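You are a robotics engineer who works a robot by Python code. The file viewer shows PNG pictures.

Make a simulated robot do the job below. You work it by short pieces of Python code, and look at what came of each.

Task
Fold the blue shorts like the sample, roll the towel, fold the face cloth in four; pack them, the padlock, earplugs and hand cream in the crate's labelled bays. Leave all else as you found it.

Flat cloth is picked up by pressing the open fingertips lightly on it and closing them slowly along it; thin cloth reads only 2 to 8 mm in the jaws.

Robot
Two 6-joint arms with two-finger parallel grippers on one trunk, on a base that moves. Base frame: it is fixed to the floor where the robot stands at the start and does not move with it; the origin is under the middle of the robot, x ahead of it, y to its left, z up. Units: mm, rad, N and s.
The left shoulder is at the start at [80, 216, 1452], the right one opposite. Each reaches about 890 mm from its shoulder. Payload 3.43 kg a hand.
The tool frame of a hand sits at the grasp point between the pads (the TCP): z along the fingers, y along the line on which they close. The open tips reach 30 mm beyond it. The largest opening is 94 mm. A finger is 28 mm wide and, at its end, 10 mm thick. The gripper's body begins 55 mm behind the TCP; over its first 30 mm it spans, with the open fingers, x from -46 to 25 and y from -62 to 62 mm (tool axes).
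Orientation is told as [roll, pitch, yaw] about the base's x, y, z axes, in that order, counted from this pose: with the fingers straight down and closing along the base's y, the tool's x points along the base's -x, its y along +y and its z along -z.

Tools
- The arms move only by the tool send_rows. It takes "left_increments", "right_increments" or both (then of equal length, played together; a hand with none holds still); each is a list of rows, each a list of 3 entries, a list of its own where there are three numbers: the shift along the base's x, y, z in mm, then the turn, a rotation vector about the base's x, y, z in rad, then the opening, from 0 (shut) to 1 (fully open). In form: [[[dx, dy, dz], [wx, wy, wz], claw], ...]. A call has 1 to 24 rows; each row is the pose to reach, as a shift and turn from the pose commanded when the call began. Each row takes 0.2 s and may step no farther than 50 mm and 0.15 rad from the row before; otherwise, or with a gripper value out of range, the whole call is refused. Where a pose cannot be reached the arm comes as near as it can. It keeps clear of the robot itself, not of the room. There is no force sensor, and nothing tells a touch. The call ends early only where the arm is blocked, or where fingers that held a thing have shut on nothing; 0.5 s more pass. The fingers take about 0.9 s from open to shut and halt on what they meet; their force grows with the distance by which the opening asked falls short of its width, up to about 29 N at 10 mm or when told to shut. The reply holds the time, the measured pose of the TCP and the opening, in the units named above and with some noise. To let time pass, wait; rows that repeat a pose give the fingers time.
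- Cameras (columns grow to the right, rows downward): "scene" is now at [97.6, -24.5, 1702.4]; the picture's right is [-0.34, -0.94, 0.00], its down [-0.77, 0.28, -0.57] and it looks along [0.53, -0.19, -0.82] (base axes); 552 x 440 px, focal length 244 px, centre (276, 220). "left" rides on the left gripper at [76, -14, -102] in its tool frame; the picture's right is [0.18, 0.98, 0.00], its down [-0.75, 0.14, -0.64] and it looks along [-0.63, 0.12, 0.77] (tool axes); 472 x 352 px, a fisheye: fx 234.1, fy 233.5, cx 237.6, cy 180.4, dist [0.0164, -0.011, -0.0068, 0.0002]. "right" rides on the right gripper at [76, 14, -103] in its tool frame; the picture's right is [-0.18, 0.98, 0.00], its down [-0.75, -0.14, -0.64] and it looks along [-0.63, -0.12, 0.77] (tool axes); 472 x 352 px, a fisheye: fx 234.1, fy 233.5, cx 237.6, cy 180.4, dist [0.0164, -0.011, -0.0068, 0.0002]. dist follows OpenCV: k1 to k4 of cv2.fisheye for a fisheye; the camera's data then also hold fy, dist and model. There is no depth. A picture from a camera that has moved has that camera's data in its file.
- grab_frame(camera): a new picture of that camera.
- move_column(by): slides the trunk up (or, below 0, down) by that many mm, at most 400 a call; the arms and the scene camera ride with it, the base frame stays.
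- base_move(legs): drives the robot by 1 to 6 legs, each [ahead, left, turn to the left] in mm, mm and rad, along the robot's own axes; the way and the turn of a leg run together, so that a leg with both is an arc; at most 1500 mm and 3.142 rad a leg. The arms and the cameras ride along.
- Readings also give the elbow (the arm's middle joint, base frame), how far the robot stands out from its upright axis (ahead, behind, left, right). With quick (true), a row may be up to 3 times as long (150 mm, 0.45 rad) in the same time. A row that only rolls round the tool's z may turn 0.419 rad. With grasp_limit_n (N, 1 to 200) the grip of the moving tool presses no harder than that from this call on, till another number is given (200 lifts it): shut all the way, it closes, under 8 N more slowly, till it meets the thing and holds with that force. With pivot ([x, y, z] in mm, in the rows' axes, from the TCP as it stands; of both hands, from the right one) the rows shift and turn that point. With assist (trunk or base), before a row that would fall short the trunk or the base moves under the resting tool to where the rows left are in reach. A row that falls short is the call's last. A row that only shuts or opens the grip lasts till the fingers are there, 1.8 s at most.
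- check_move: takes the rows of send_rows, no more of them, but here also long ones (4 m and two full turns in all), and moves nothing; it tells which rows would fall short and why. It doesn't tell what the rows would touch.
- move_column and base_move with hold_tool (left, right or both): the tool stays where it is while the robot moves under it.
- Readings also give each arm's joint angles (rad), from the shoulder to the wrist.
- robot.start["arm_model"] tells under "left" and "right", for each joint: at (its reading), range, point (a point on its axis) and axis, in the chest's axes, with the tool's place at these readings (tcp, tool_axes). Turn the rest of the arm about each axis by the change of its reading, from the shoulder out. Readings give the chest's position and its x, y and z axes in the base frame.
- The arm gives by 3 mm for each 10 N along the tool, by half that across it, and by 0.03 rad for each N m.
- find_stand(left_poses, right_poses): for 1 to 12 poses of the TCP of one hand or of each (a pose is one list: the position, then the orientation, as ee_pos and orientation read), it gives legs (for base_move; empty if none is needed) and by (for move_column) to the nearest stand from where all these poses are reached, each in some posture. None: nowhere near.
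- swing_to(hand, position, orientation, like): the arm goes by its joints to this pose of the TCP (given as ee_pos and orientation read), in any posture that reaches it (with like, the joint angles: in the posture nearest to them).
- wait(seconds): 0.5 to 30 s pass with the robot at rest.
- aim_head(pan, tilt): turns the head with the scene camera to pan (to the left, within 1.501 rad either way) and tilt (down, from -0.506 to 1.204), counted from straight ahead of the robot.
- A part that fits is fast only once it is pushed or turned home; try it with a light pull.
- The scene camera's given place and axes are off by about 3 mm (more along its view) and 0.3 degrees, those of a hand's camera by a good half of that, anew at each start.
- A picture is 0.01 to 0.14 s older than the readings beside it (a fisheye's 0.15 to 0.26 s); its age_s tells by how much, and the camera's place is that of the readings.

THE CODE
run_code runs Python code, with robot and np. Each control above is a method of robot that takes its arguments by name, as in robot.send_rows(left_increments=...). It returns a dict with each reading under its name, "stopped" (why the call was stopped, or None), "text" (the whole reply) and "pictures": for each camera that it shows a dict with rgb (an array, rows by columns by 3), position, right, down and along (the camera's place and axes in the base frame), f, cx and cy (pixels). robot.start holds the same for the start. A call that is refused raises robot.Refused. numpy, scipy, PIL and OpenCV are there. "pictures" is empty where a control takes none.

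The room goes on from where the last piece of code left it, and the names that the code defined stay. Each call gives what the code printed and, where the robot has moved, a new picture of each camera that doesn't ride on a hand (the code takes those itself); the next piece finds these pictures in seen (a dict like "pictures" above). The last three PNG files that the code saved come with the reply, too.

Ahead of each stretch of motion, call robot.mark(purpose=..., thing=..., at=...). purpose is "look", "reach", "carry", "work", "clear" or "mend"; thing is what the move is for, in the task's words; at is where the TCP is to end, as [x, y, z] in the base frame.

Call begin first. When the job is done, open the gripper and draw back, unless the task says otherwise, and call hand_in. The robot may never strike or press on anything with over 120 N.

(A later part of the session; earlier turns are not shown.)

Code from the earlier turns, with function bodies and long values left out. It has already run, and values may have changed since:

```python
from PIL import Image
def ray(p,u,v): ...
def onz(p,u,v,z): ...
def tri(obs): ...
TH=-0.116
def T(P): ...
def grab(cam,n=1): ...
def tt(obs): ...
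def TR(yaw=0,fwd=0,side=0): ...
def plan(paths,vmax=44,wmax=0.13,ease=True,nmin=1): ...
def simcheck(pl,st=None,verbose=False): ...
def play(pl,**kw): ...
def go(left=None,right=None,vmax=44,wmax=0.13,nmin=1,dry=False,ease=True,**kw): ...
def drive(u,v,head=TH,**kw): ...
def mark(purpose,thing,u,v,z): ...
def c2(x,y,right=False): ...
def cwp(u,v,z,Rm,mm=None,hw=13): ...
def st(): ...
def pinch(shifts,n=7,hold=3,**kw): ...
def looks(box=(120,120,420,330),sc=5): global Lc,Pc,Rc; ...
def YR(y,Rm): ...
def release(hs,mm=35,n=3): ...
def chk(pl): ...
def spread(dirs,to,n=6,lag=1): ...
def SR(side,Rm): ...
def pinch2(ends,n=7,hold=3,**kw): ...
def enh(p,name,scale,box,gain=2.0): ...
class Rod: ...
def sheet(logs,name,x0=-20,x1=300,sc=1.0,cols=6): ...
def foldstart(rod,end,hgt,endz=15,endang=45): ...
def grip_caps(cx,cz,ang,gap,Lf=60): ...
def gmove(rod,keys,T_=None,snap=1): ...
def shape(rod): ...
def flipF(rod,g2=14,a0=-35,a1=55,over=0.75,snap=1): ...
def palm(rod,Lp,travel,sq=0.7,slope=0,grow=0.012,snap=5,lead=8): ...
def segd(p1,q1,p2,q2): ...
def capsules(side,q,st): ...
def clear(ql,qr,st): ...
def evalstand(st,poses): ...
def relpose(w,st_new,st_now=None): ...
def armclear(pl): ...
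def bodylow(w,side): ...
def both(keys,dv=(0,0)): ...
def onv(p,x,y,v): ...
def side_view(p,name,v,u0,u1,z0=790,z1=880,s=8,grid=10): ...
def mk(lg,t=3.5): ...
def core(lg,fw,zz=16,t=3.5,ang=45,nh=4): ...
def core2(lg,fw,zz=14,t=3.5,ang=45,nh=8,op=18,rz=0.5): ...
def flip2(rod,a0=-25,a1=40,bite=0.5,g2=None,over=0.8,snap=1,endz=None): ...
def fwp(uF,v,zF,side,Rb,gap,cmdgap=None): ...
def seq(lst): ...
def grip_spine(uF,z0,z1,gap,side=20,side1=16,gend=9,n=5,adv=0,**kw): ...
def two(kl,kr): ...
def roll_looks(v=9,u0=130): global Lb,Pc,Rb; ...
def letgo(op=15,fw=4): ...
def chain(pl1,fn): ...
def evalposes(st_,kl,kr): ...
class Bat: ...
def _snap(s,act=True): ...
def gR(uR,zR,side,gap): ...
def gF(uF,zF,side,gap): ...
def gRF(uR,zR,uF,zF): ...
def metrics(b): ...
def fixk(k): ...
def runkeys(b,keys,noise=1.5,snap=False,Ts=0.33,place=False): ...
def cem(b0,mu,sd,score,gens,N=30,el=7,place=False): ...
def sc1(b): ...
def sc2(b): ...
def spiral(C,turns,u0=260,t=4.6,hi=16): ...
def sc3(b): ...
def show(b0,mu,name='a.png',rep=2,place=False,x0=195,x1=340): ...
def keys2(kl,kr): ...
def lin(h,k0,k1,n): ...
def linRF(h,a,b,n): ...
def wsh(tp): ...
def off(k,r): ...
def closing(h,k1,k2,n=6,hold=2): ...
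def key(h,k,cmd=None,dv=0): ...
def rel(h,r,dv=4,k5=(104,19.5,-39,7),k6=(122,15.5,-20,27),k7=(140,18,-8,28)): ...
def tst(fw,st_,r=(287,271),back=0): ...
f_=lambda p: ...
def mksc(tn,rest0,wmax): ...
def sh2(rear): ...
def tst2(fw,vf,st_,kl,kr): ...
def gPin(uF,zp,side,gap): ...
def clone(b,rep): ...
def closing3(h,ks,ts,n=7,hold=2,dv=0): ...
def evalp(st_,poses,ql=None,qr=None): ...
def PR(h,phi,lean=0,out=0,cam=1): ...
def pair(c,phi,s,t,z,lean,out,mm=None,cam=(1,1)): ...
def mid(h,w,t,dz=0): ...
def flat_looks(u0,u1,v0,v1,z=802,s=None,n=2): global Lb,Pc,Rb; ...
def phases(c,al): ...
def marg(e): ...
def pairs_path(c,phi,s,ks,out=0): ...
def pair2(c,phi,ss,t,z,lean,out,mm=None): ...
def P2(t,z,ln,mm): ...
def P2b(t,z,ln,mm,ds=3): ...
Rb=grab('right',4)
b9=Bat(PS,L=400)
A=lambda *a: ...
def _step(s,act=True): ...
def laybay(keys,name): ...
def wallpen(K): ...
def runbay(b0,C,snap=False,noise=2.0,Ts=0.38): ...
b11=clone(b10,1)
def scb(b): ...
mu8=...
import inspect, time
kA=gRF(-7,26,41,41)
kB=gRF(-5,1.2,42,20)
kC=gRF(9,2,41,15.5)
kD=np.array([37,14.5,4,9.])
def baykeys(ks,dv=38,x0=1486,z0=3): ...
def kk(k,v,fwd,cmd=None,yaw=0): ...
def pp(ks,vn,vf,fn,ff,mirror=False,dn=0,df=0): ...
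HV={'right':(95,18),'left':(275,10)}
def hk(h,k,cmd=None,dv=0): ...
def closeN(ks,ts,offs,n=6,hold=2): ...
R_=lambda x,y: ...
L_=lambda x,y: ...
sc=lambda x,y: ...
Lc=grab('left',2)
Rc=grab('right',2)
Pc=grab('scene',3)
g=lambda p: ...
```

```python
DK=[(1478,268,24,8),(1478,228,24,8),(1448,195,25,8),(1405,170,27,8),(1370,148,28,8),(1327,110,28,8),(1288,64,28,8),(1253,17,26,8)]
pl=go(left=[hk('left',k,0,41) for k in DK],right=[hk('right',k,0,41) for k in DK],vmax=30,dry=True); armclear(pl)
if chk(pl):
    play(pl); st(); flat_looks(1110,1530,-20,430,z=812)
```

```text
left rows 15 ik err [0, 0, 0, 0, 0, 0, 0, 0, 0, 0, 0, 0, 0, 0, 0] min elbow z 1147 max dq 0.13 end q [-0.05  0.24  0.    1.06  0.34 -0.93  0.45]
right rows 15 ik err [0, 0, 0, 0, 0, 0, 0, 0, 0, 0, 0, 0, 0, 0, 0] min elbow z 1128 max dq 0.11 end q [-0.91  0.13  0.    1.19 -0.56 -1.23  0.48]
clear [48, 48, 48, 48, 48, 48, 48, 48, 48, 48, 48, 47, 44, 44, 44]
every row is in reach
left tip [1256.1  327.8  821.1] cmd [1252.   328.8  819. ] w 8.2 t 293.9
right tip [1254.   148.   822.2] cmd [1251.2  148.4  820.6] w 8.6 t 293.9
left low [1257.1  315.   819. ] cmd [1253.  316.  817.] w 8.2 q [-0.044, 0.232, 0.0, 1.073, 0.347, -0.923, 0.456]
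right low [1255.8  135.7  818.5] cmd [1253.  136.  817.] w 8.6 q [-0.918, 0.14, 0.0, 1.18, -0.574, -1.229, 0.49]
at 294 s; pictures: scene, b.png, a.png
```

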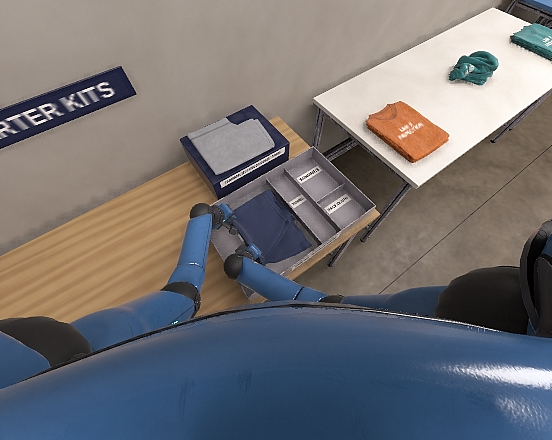

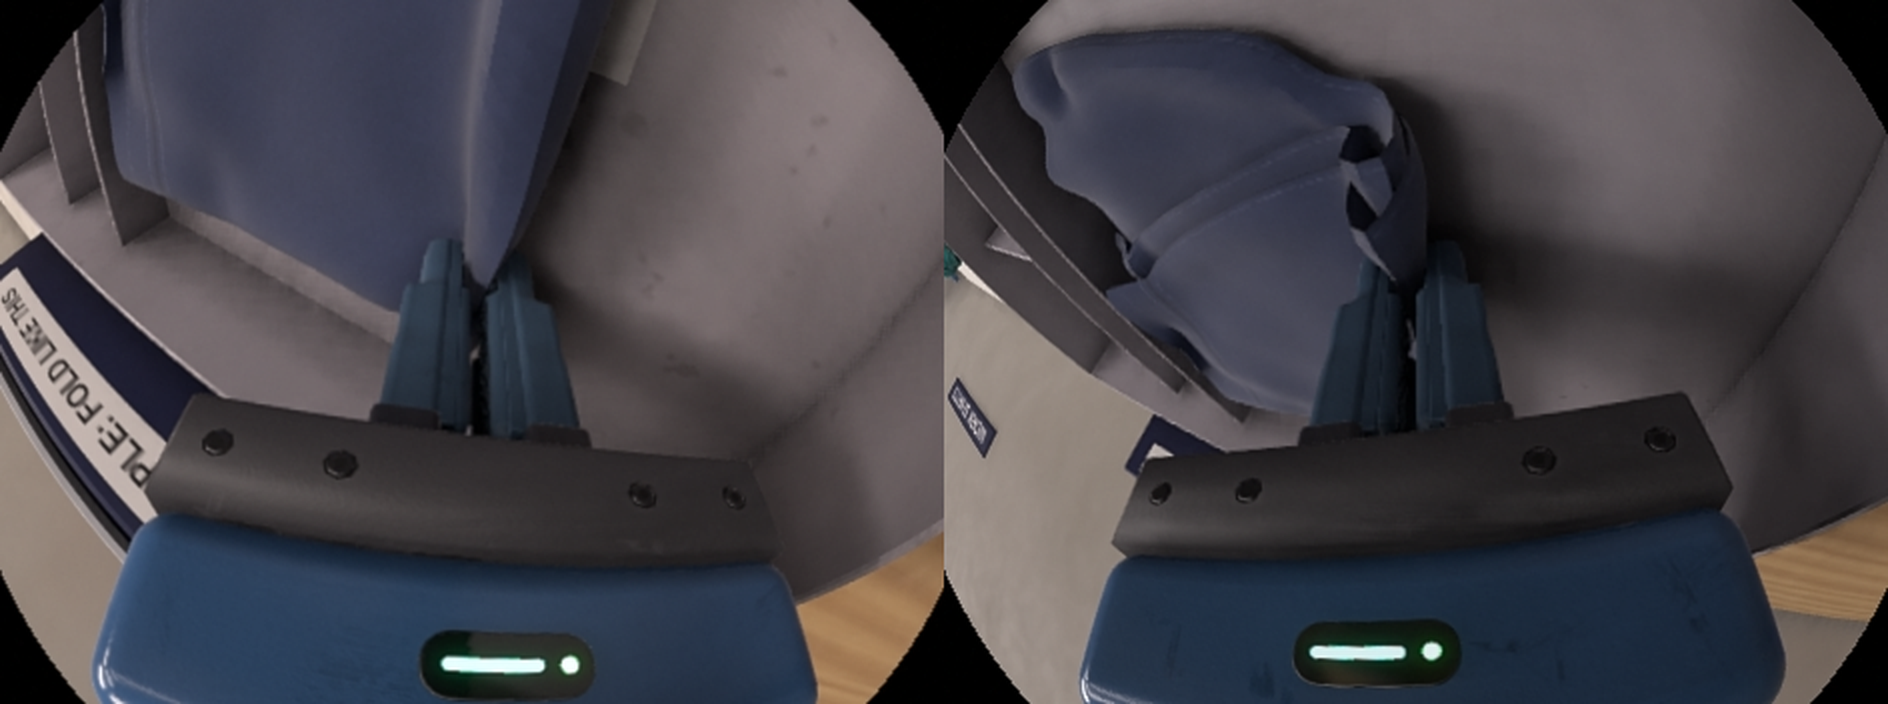

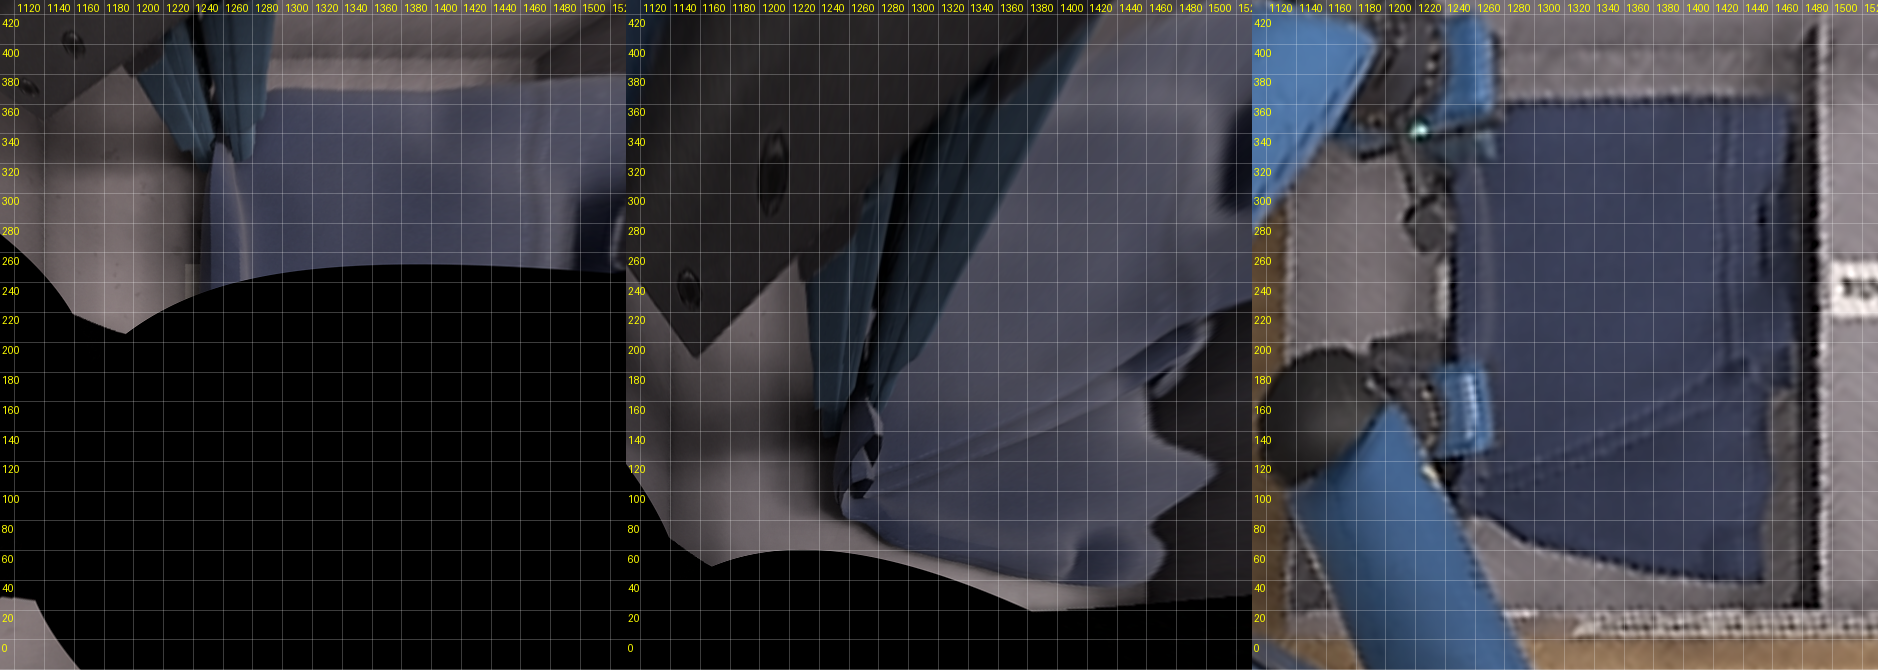

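```python
mark('clear','blue shorts',1228,160,960)
r=1226
RK=[(gRF(8,9.5,34,20.5),29,41),(gRF(-6,12,32,25),40,41),(np.array([4,52,18,42.]),42,38),(np.array([2,95,18,46.]),46,15)]
ends={'left':kk((r+6,135,18,50),240,10),'right':kk((r+16,135,18,50),55,18)}
pl1=seq([{h:hk(h,off(k,r),g,41) for h in HV} for k,g in ((np.array([25,16.5,26,8.]),18),(np.array([23,16,25,8.]),26),(RK[0][0],31),((RK[0][0]+RK[1][0])/2,36),(RK[1][0],40))])
pl=chain(pl1,lambda:plan({h:[hk(h,off(k,r),g,dv) for k,g,dv in RK[2:]]+[ends[h]] for h in HV},vmax=36))
simcheck(pl);armclear(pl)
if chk(pl):
    play(pl); st(); flat_looks(1110,1530,-20,430,z=815)
```

```text
right rows 11 ik err [0, 0, 0, 0, 0, 0, 0, 0, 0, 0, 0] min elbow z 1126 max dq 0.14 end q [-0.96 -0.14  0.    1.9  -0.41 -1.59  0.35]
left rows 11 ik err [0, 0, 0, 0, 0, 0, 0, 0, 0, 0, 0] min elbow z 1129 max dq 0.15 end q [-0.17  0.02  0.    1.76  0.12 -1.44  0.73]
clear [42, 42, 44, 44, 44, 39, 35, 37, 46, 50, 50]
every row is in reach
right tip [1242.7   66.   938.1] cmd [1240.8   67.4  938.8] w 50.2 t 297.3
left tip [1233.3  251.1  936.9] cmd [1231.3  252.8  937.1] w 50.2 t 297.3
left low [1234.1  238.3  934.7] cmd [1232.  240.  935.] w 50.2 q [-0.18, 0.014, 0.0, 1.765, 0.119, -1.443, 0.742]
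right low [1244.    53.6  934.3] cmd [1242.   55.  935.] w 50.2 q [-0.962, -0.147, 0.0, 1.911, -0.407, -1.593, 0.339]
at 297 s; pictures: scene, b.png, a.png
```

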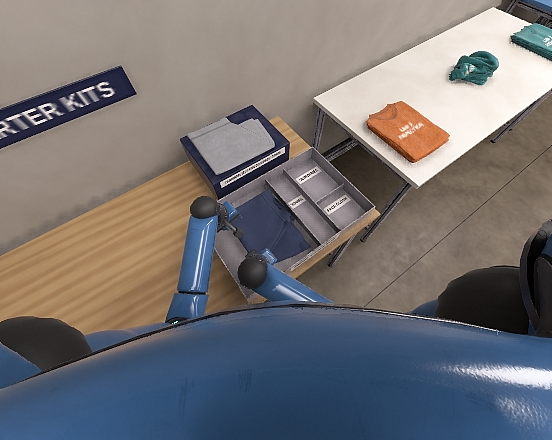

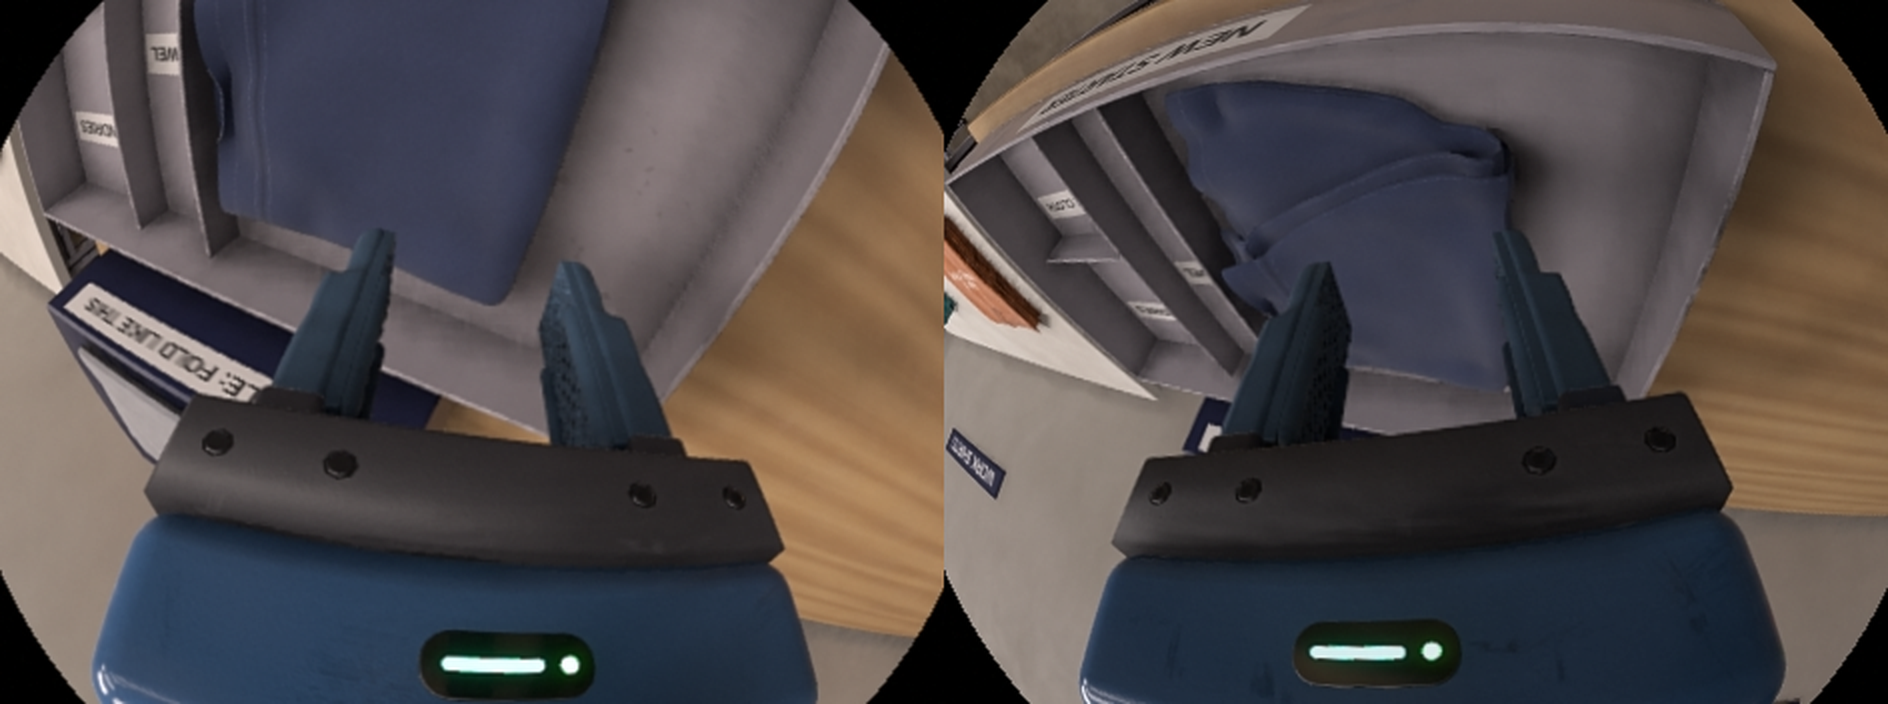

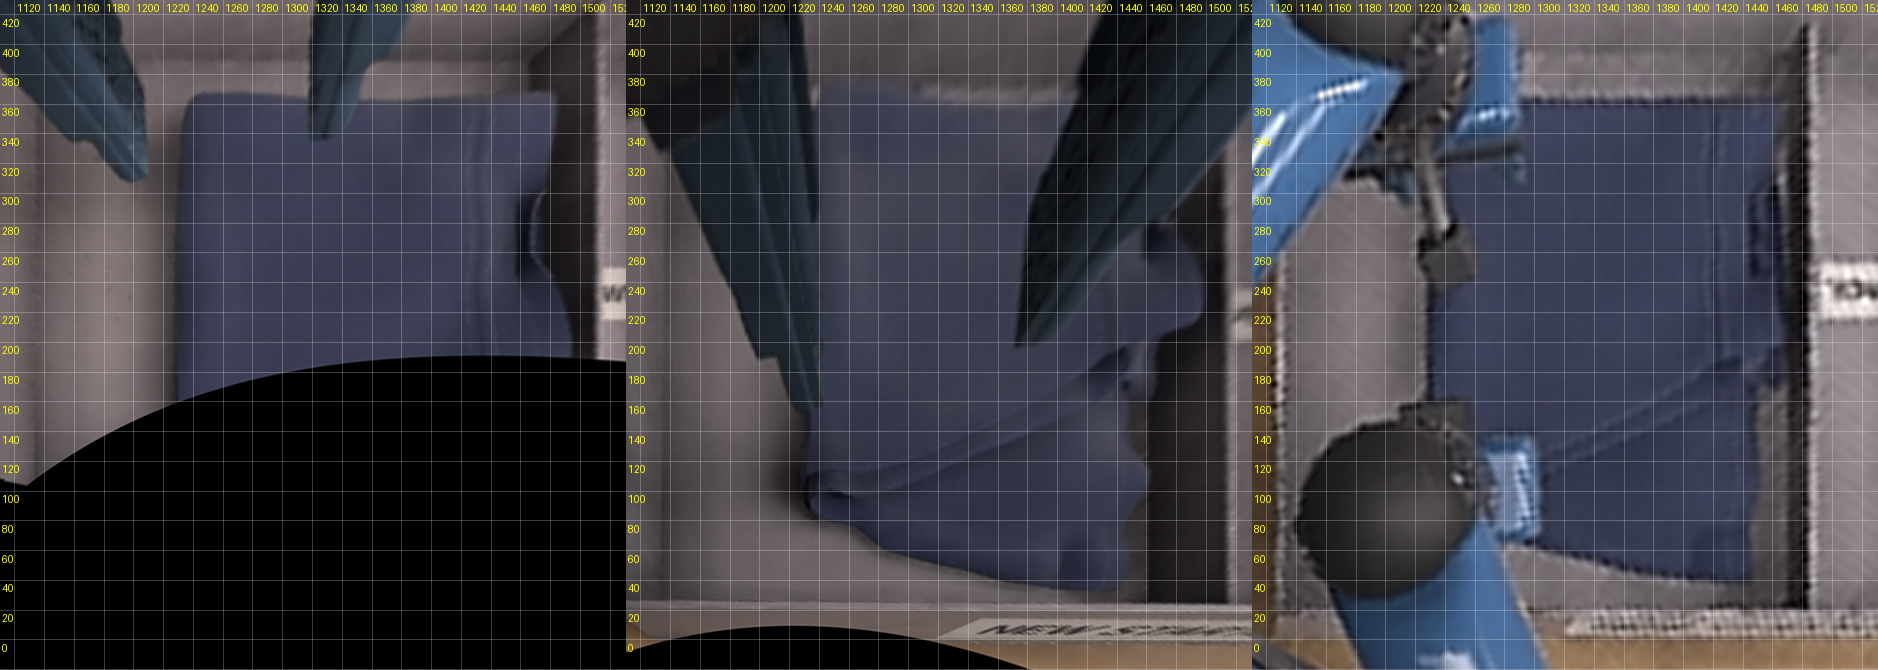

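```python
Rz=grab('right',4)
Image.fromarray(np.clip(255*(Rz['rgb']/140.)**0.9,0,255).astype(np.uint8)).crop((90,25,300,175)).resize((1680,1200),Image.LANCZOS).save('a.png')
Pc=grab('scene',6)
Image.fromarray(np.clip(255*(Pc['rgb']/170.)**0.8,0,255).astype(np.uint8)).crop((215,175,335,295)).resize((1200,1200),Image.LANCZOS).save('b.png')
```

```text
at 297 s; pictures: a.png, b.png
```

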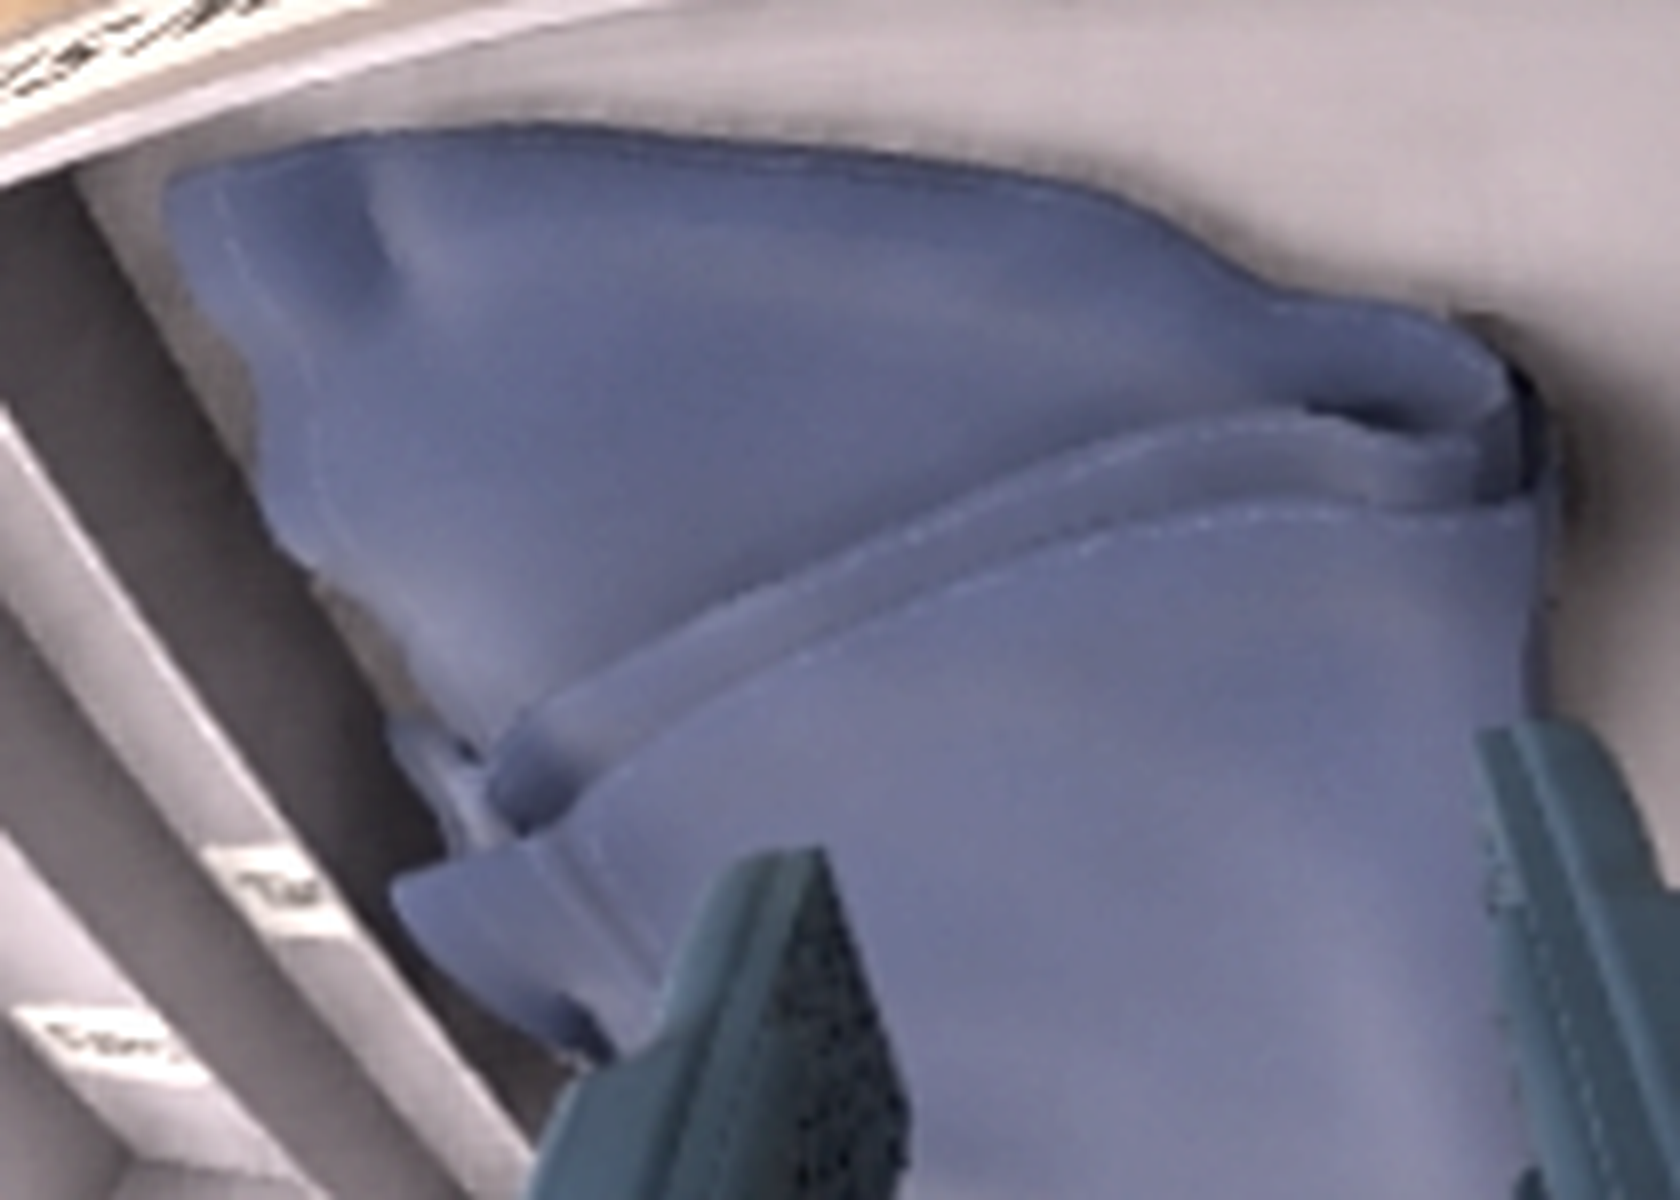

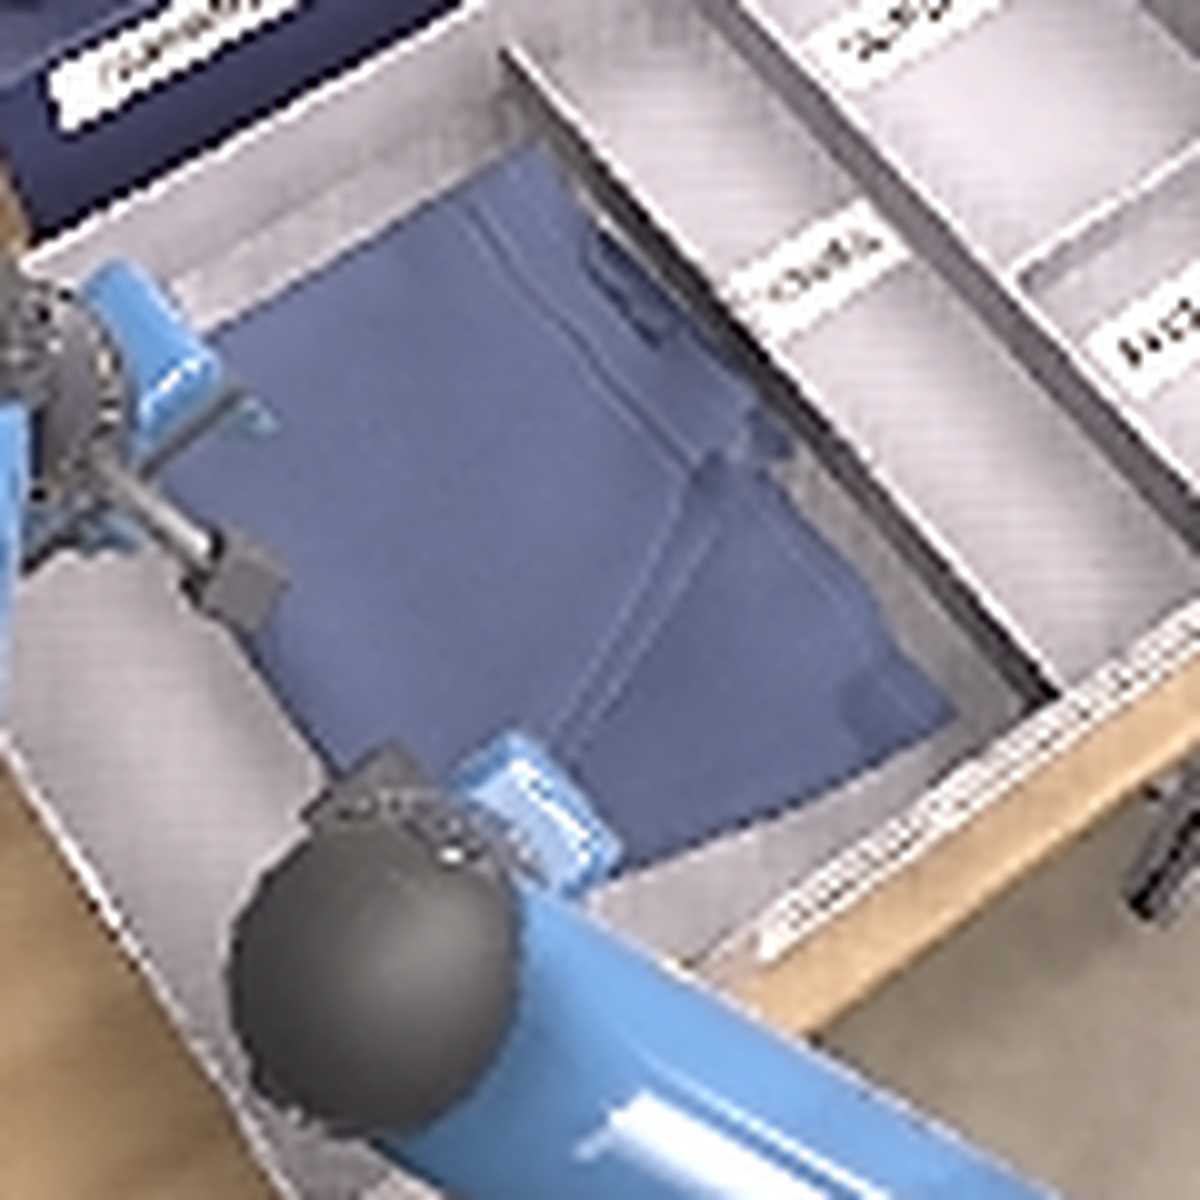

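```python
mark('reach','towel',458,150,845)
drive(290,-238,TH-0.52)
st(); flat_looks(370,610,-30,320,z=818)
side_view(Rb,'c.png',4,420,570,790,860,s=9);
```

```text
base None [ 268.322 -219.62    -0.521 1490.   ] t 303.3
left low [425.2 260.9 934.7] cmd [425.2 260.9 934.7] w 50.2 q [-0.18, 0.014, 0.0, 1.765, 0.119, -1.442, 0.742]
right low [435.6  76.3 934.2] cmd [435.6  76.3 934.2] w 50.2 q [-0.962, -0.147, 0.0, 1.911, -0.407, -1.593, 0.339]
at 303 s; pictures: scene, b.png, a.png, c.png
```

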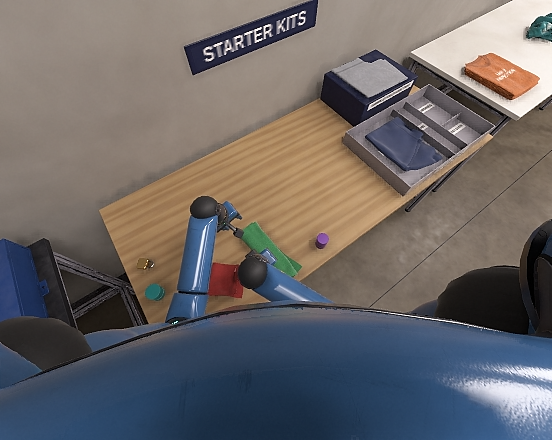

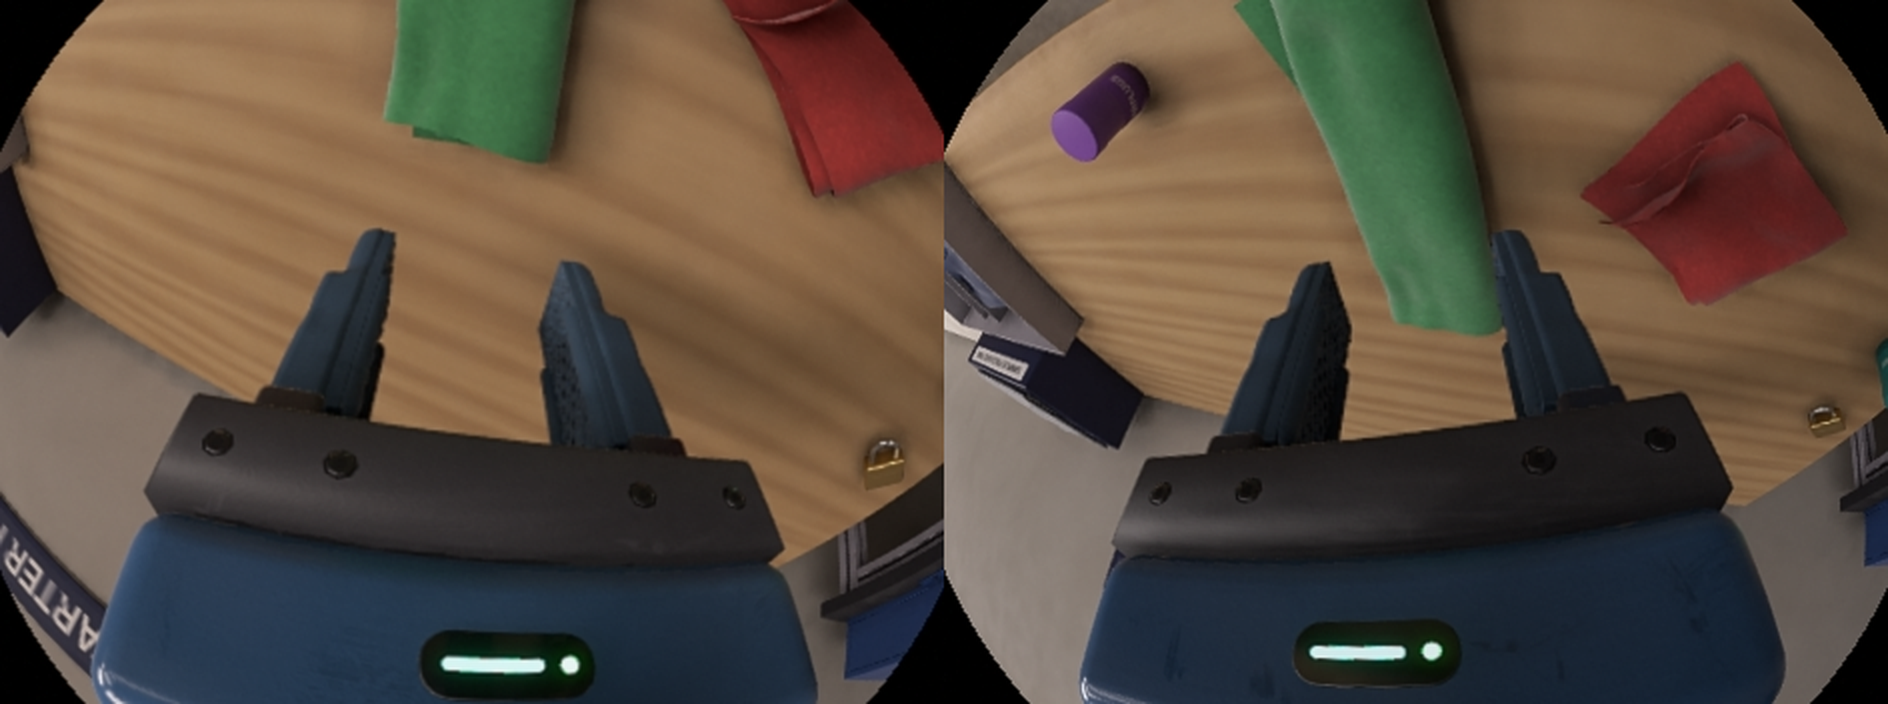

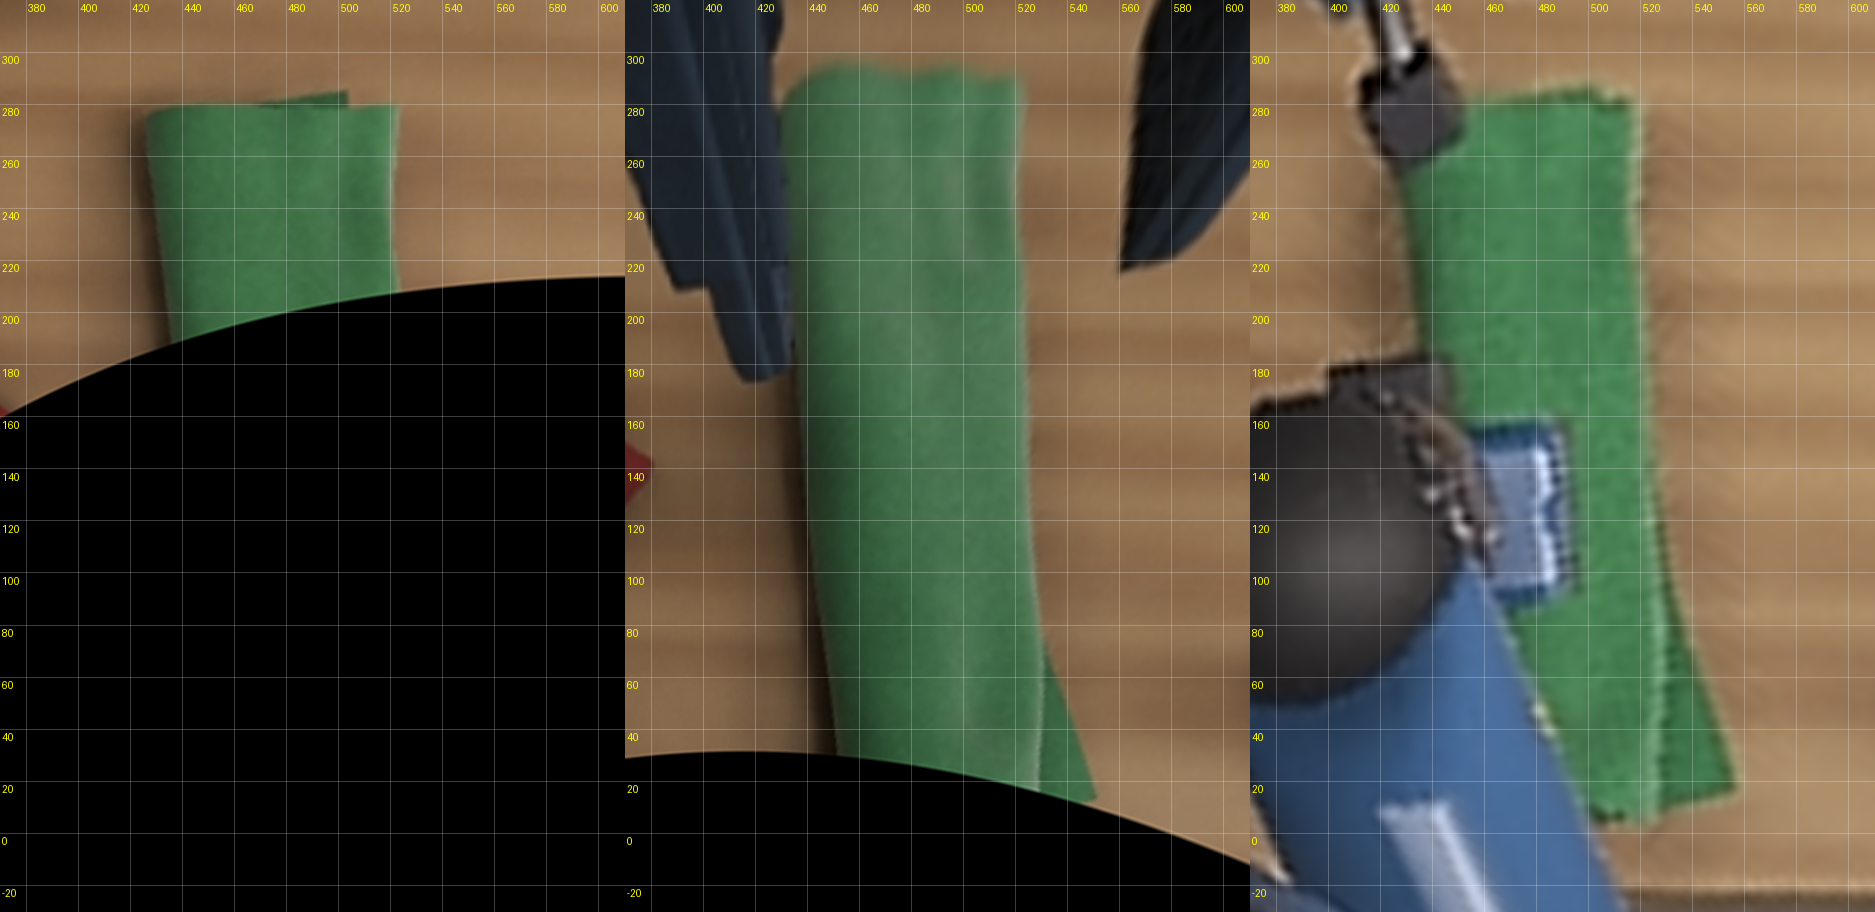

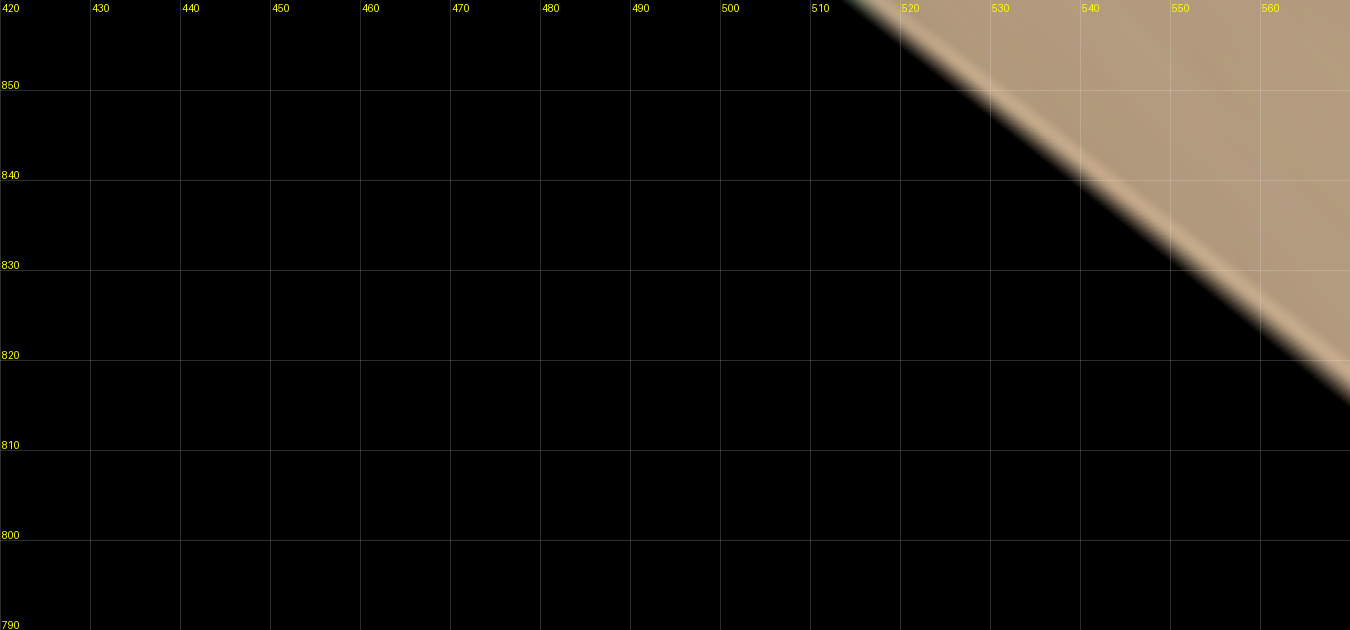

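```python
t0=time.time()
bx=runbay(b11,mu8[None],snap=True,noise=0.0); bx.draw('a.png',sc=1.3,hh=110,x0=420,x1=590); print(np.round(np.array(metrics(bx)),1),time.time()-t0)
b9.log=[]; b9.snap(False); b9.draw('b.png',sc=2.5,hh=50,x0=400,x1=600)
```

```text
[[ 3.   3.   3.   3. ]
 [87.3 87.4 80.9 80.1]
 [34.1 34.9 31.5 33.1]
 [ 0.1  0.1  0.8  0.8]
 [-0.1 -0.1 -0.2 -0.1]
 [50.  50.  40.  50. ]] 3.1110308170318604
at 303 s; pictures: a.png, b.png
```

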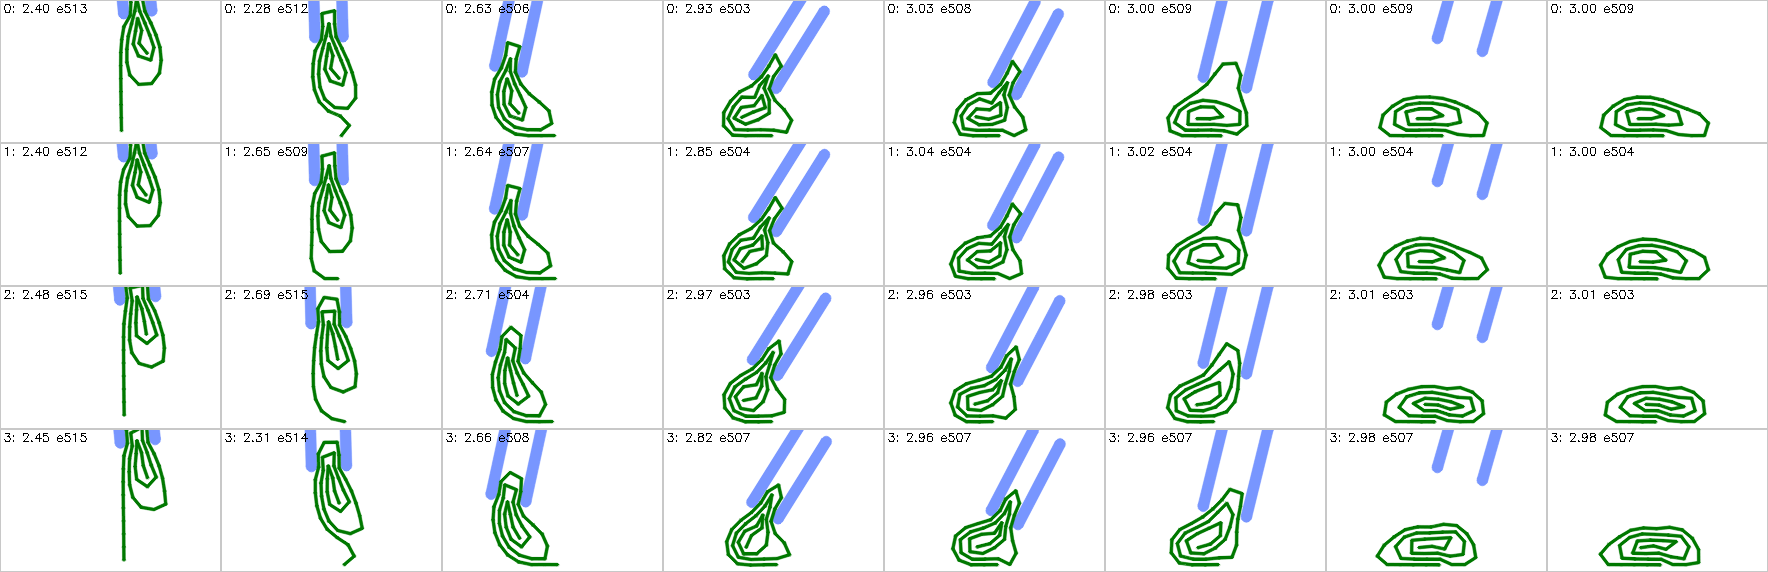

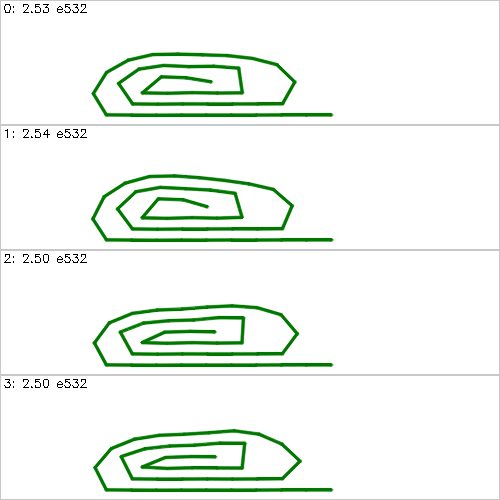

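```python
HV={'right':(45,18),'left':(220,10)}
YAW=[5]
def hk(h,k,cmd=None,dv=0,yaw=None):
    u,z,sd_,g=[float(a) for a in k[:4]]
    return cwp(u,HV[h][0]+dv,800+z,YR(YAW[0] if yaw is None else yaw,SR(sd_,TR(0,HV[h][1]))),g if cmd is None else cmd)
offs={'left':431,'right':448}
pl1=plan({h:[hk(h,off(kA+[-2,32,0,0],r)),hk(h,off(kA,r)),hk(h,off(kB,r))] for h,r in offs.items()},vmax=22)
pl=chain(pl1,lambda:closeN([kB,kC,kD],[0,0.35,1],offs,n=7))
simcheck(pl);armclear(pl)
if chk(pl):
    play(pl); st()
    flat_looks(370,610,-30,320,z=818)
```

```text
left rows 17 ik err [0, 0, 0, 0, 0, 0, 0, 0, 0, 0, 0, 0, 0, 0, 0, 0, 0] min elbow z 1127 max dq 0.1 end q [-0.44  0.18  0.    1.21 -0.12 -1.25  1.08]
right rows 17 ik err [0, 0, 0, 0, 0, 0, 0, 0, 0, 0, 0, 0, 0, 0, 0, 0, 0] min elbow z 1127 max dq 0.11 end q [-0.61 -0.28  0.    1.68 -0.07 -1.09  0.01]
clear [48, 46, 44, 44, 43, 43, 43, 43, 43, 43, 43, 43, 43, 43, 44, 44, 44]
every row is in reach
left tip [465.4 232.4 819.5] cmd [466.7 232.7 816.8] w 13.5 t 306.8
right tip [481.7  59.  822.1] cmd [483.6  57.3 818.5] w 12.5 t 306.8
left low [466.6 219.7 817.3] cmd [468.  220.  814.5] w 13.5 q [-0.436, 0.175, 0.0, 1.227, -0.12, -1.253, 1.08]
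right low [483.1  46.7 817.9] cmd [485.   45.  814.5] w 12.5 q [-0.607, -0.283, 0.0, 1.691, -0.075, -1.084, 0.01]
at 307 s; pictures: scene, b.png, a.png
```

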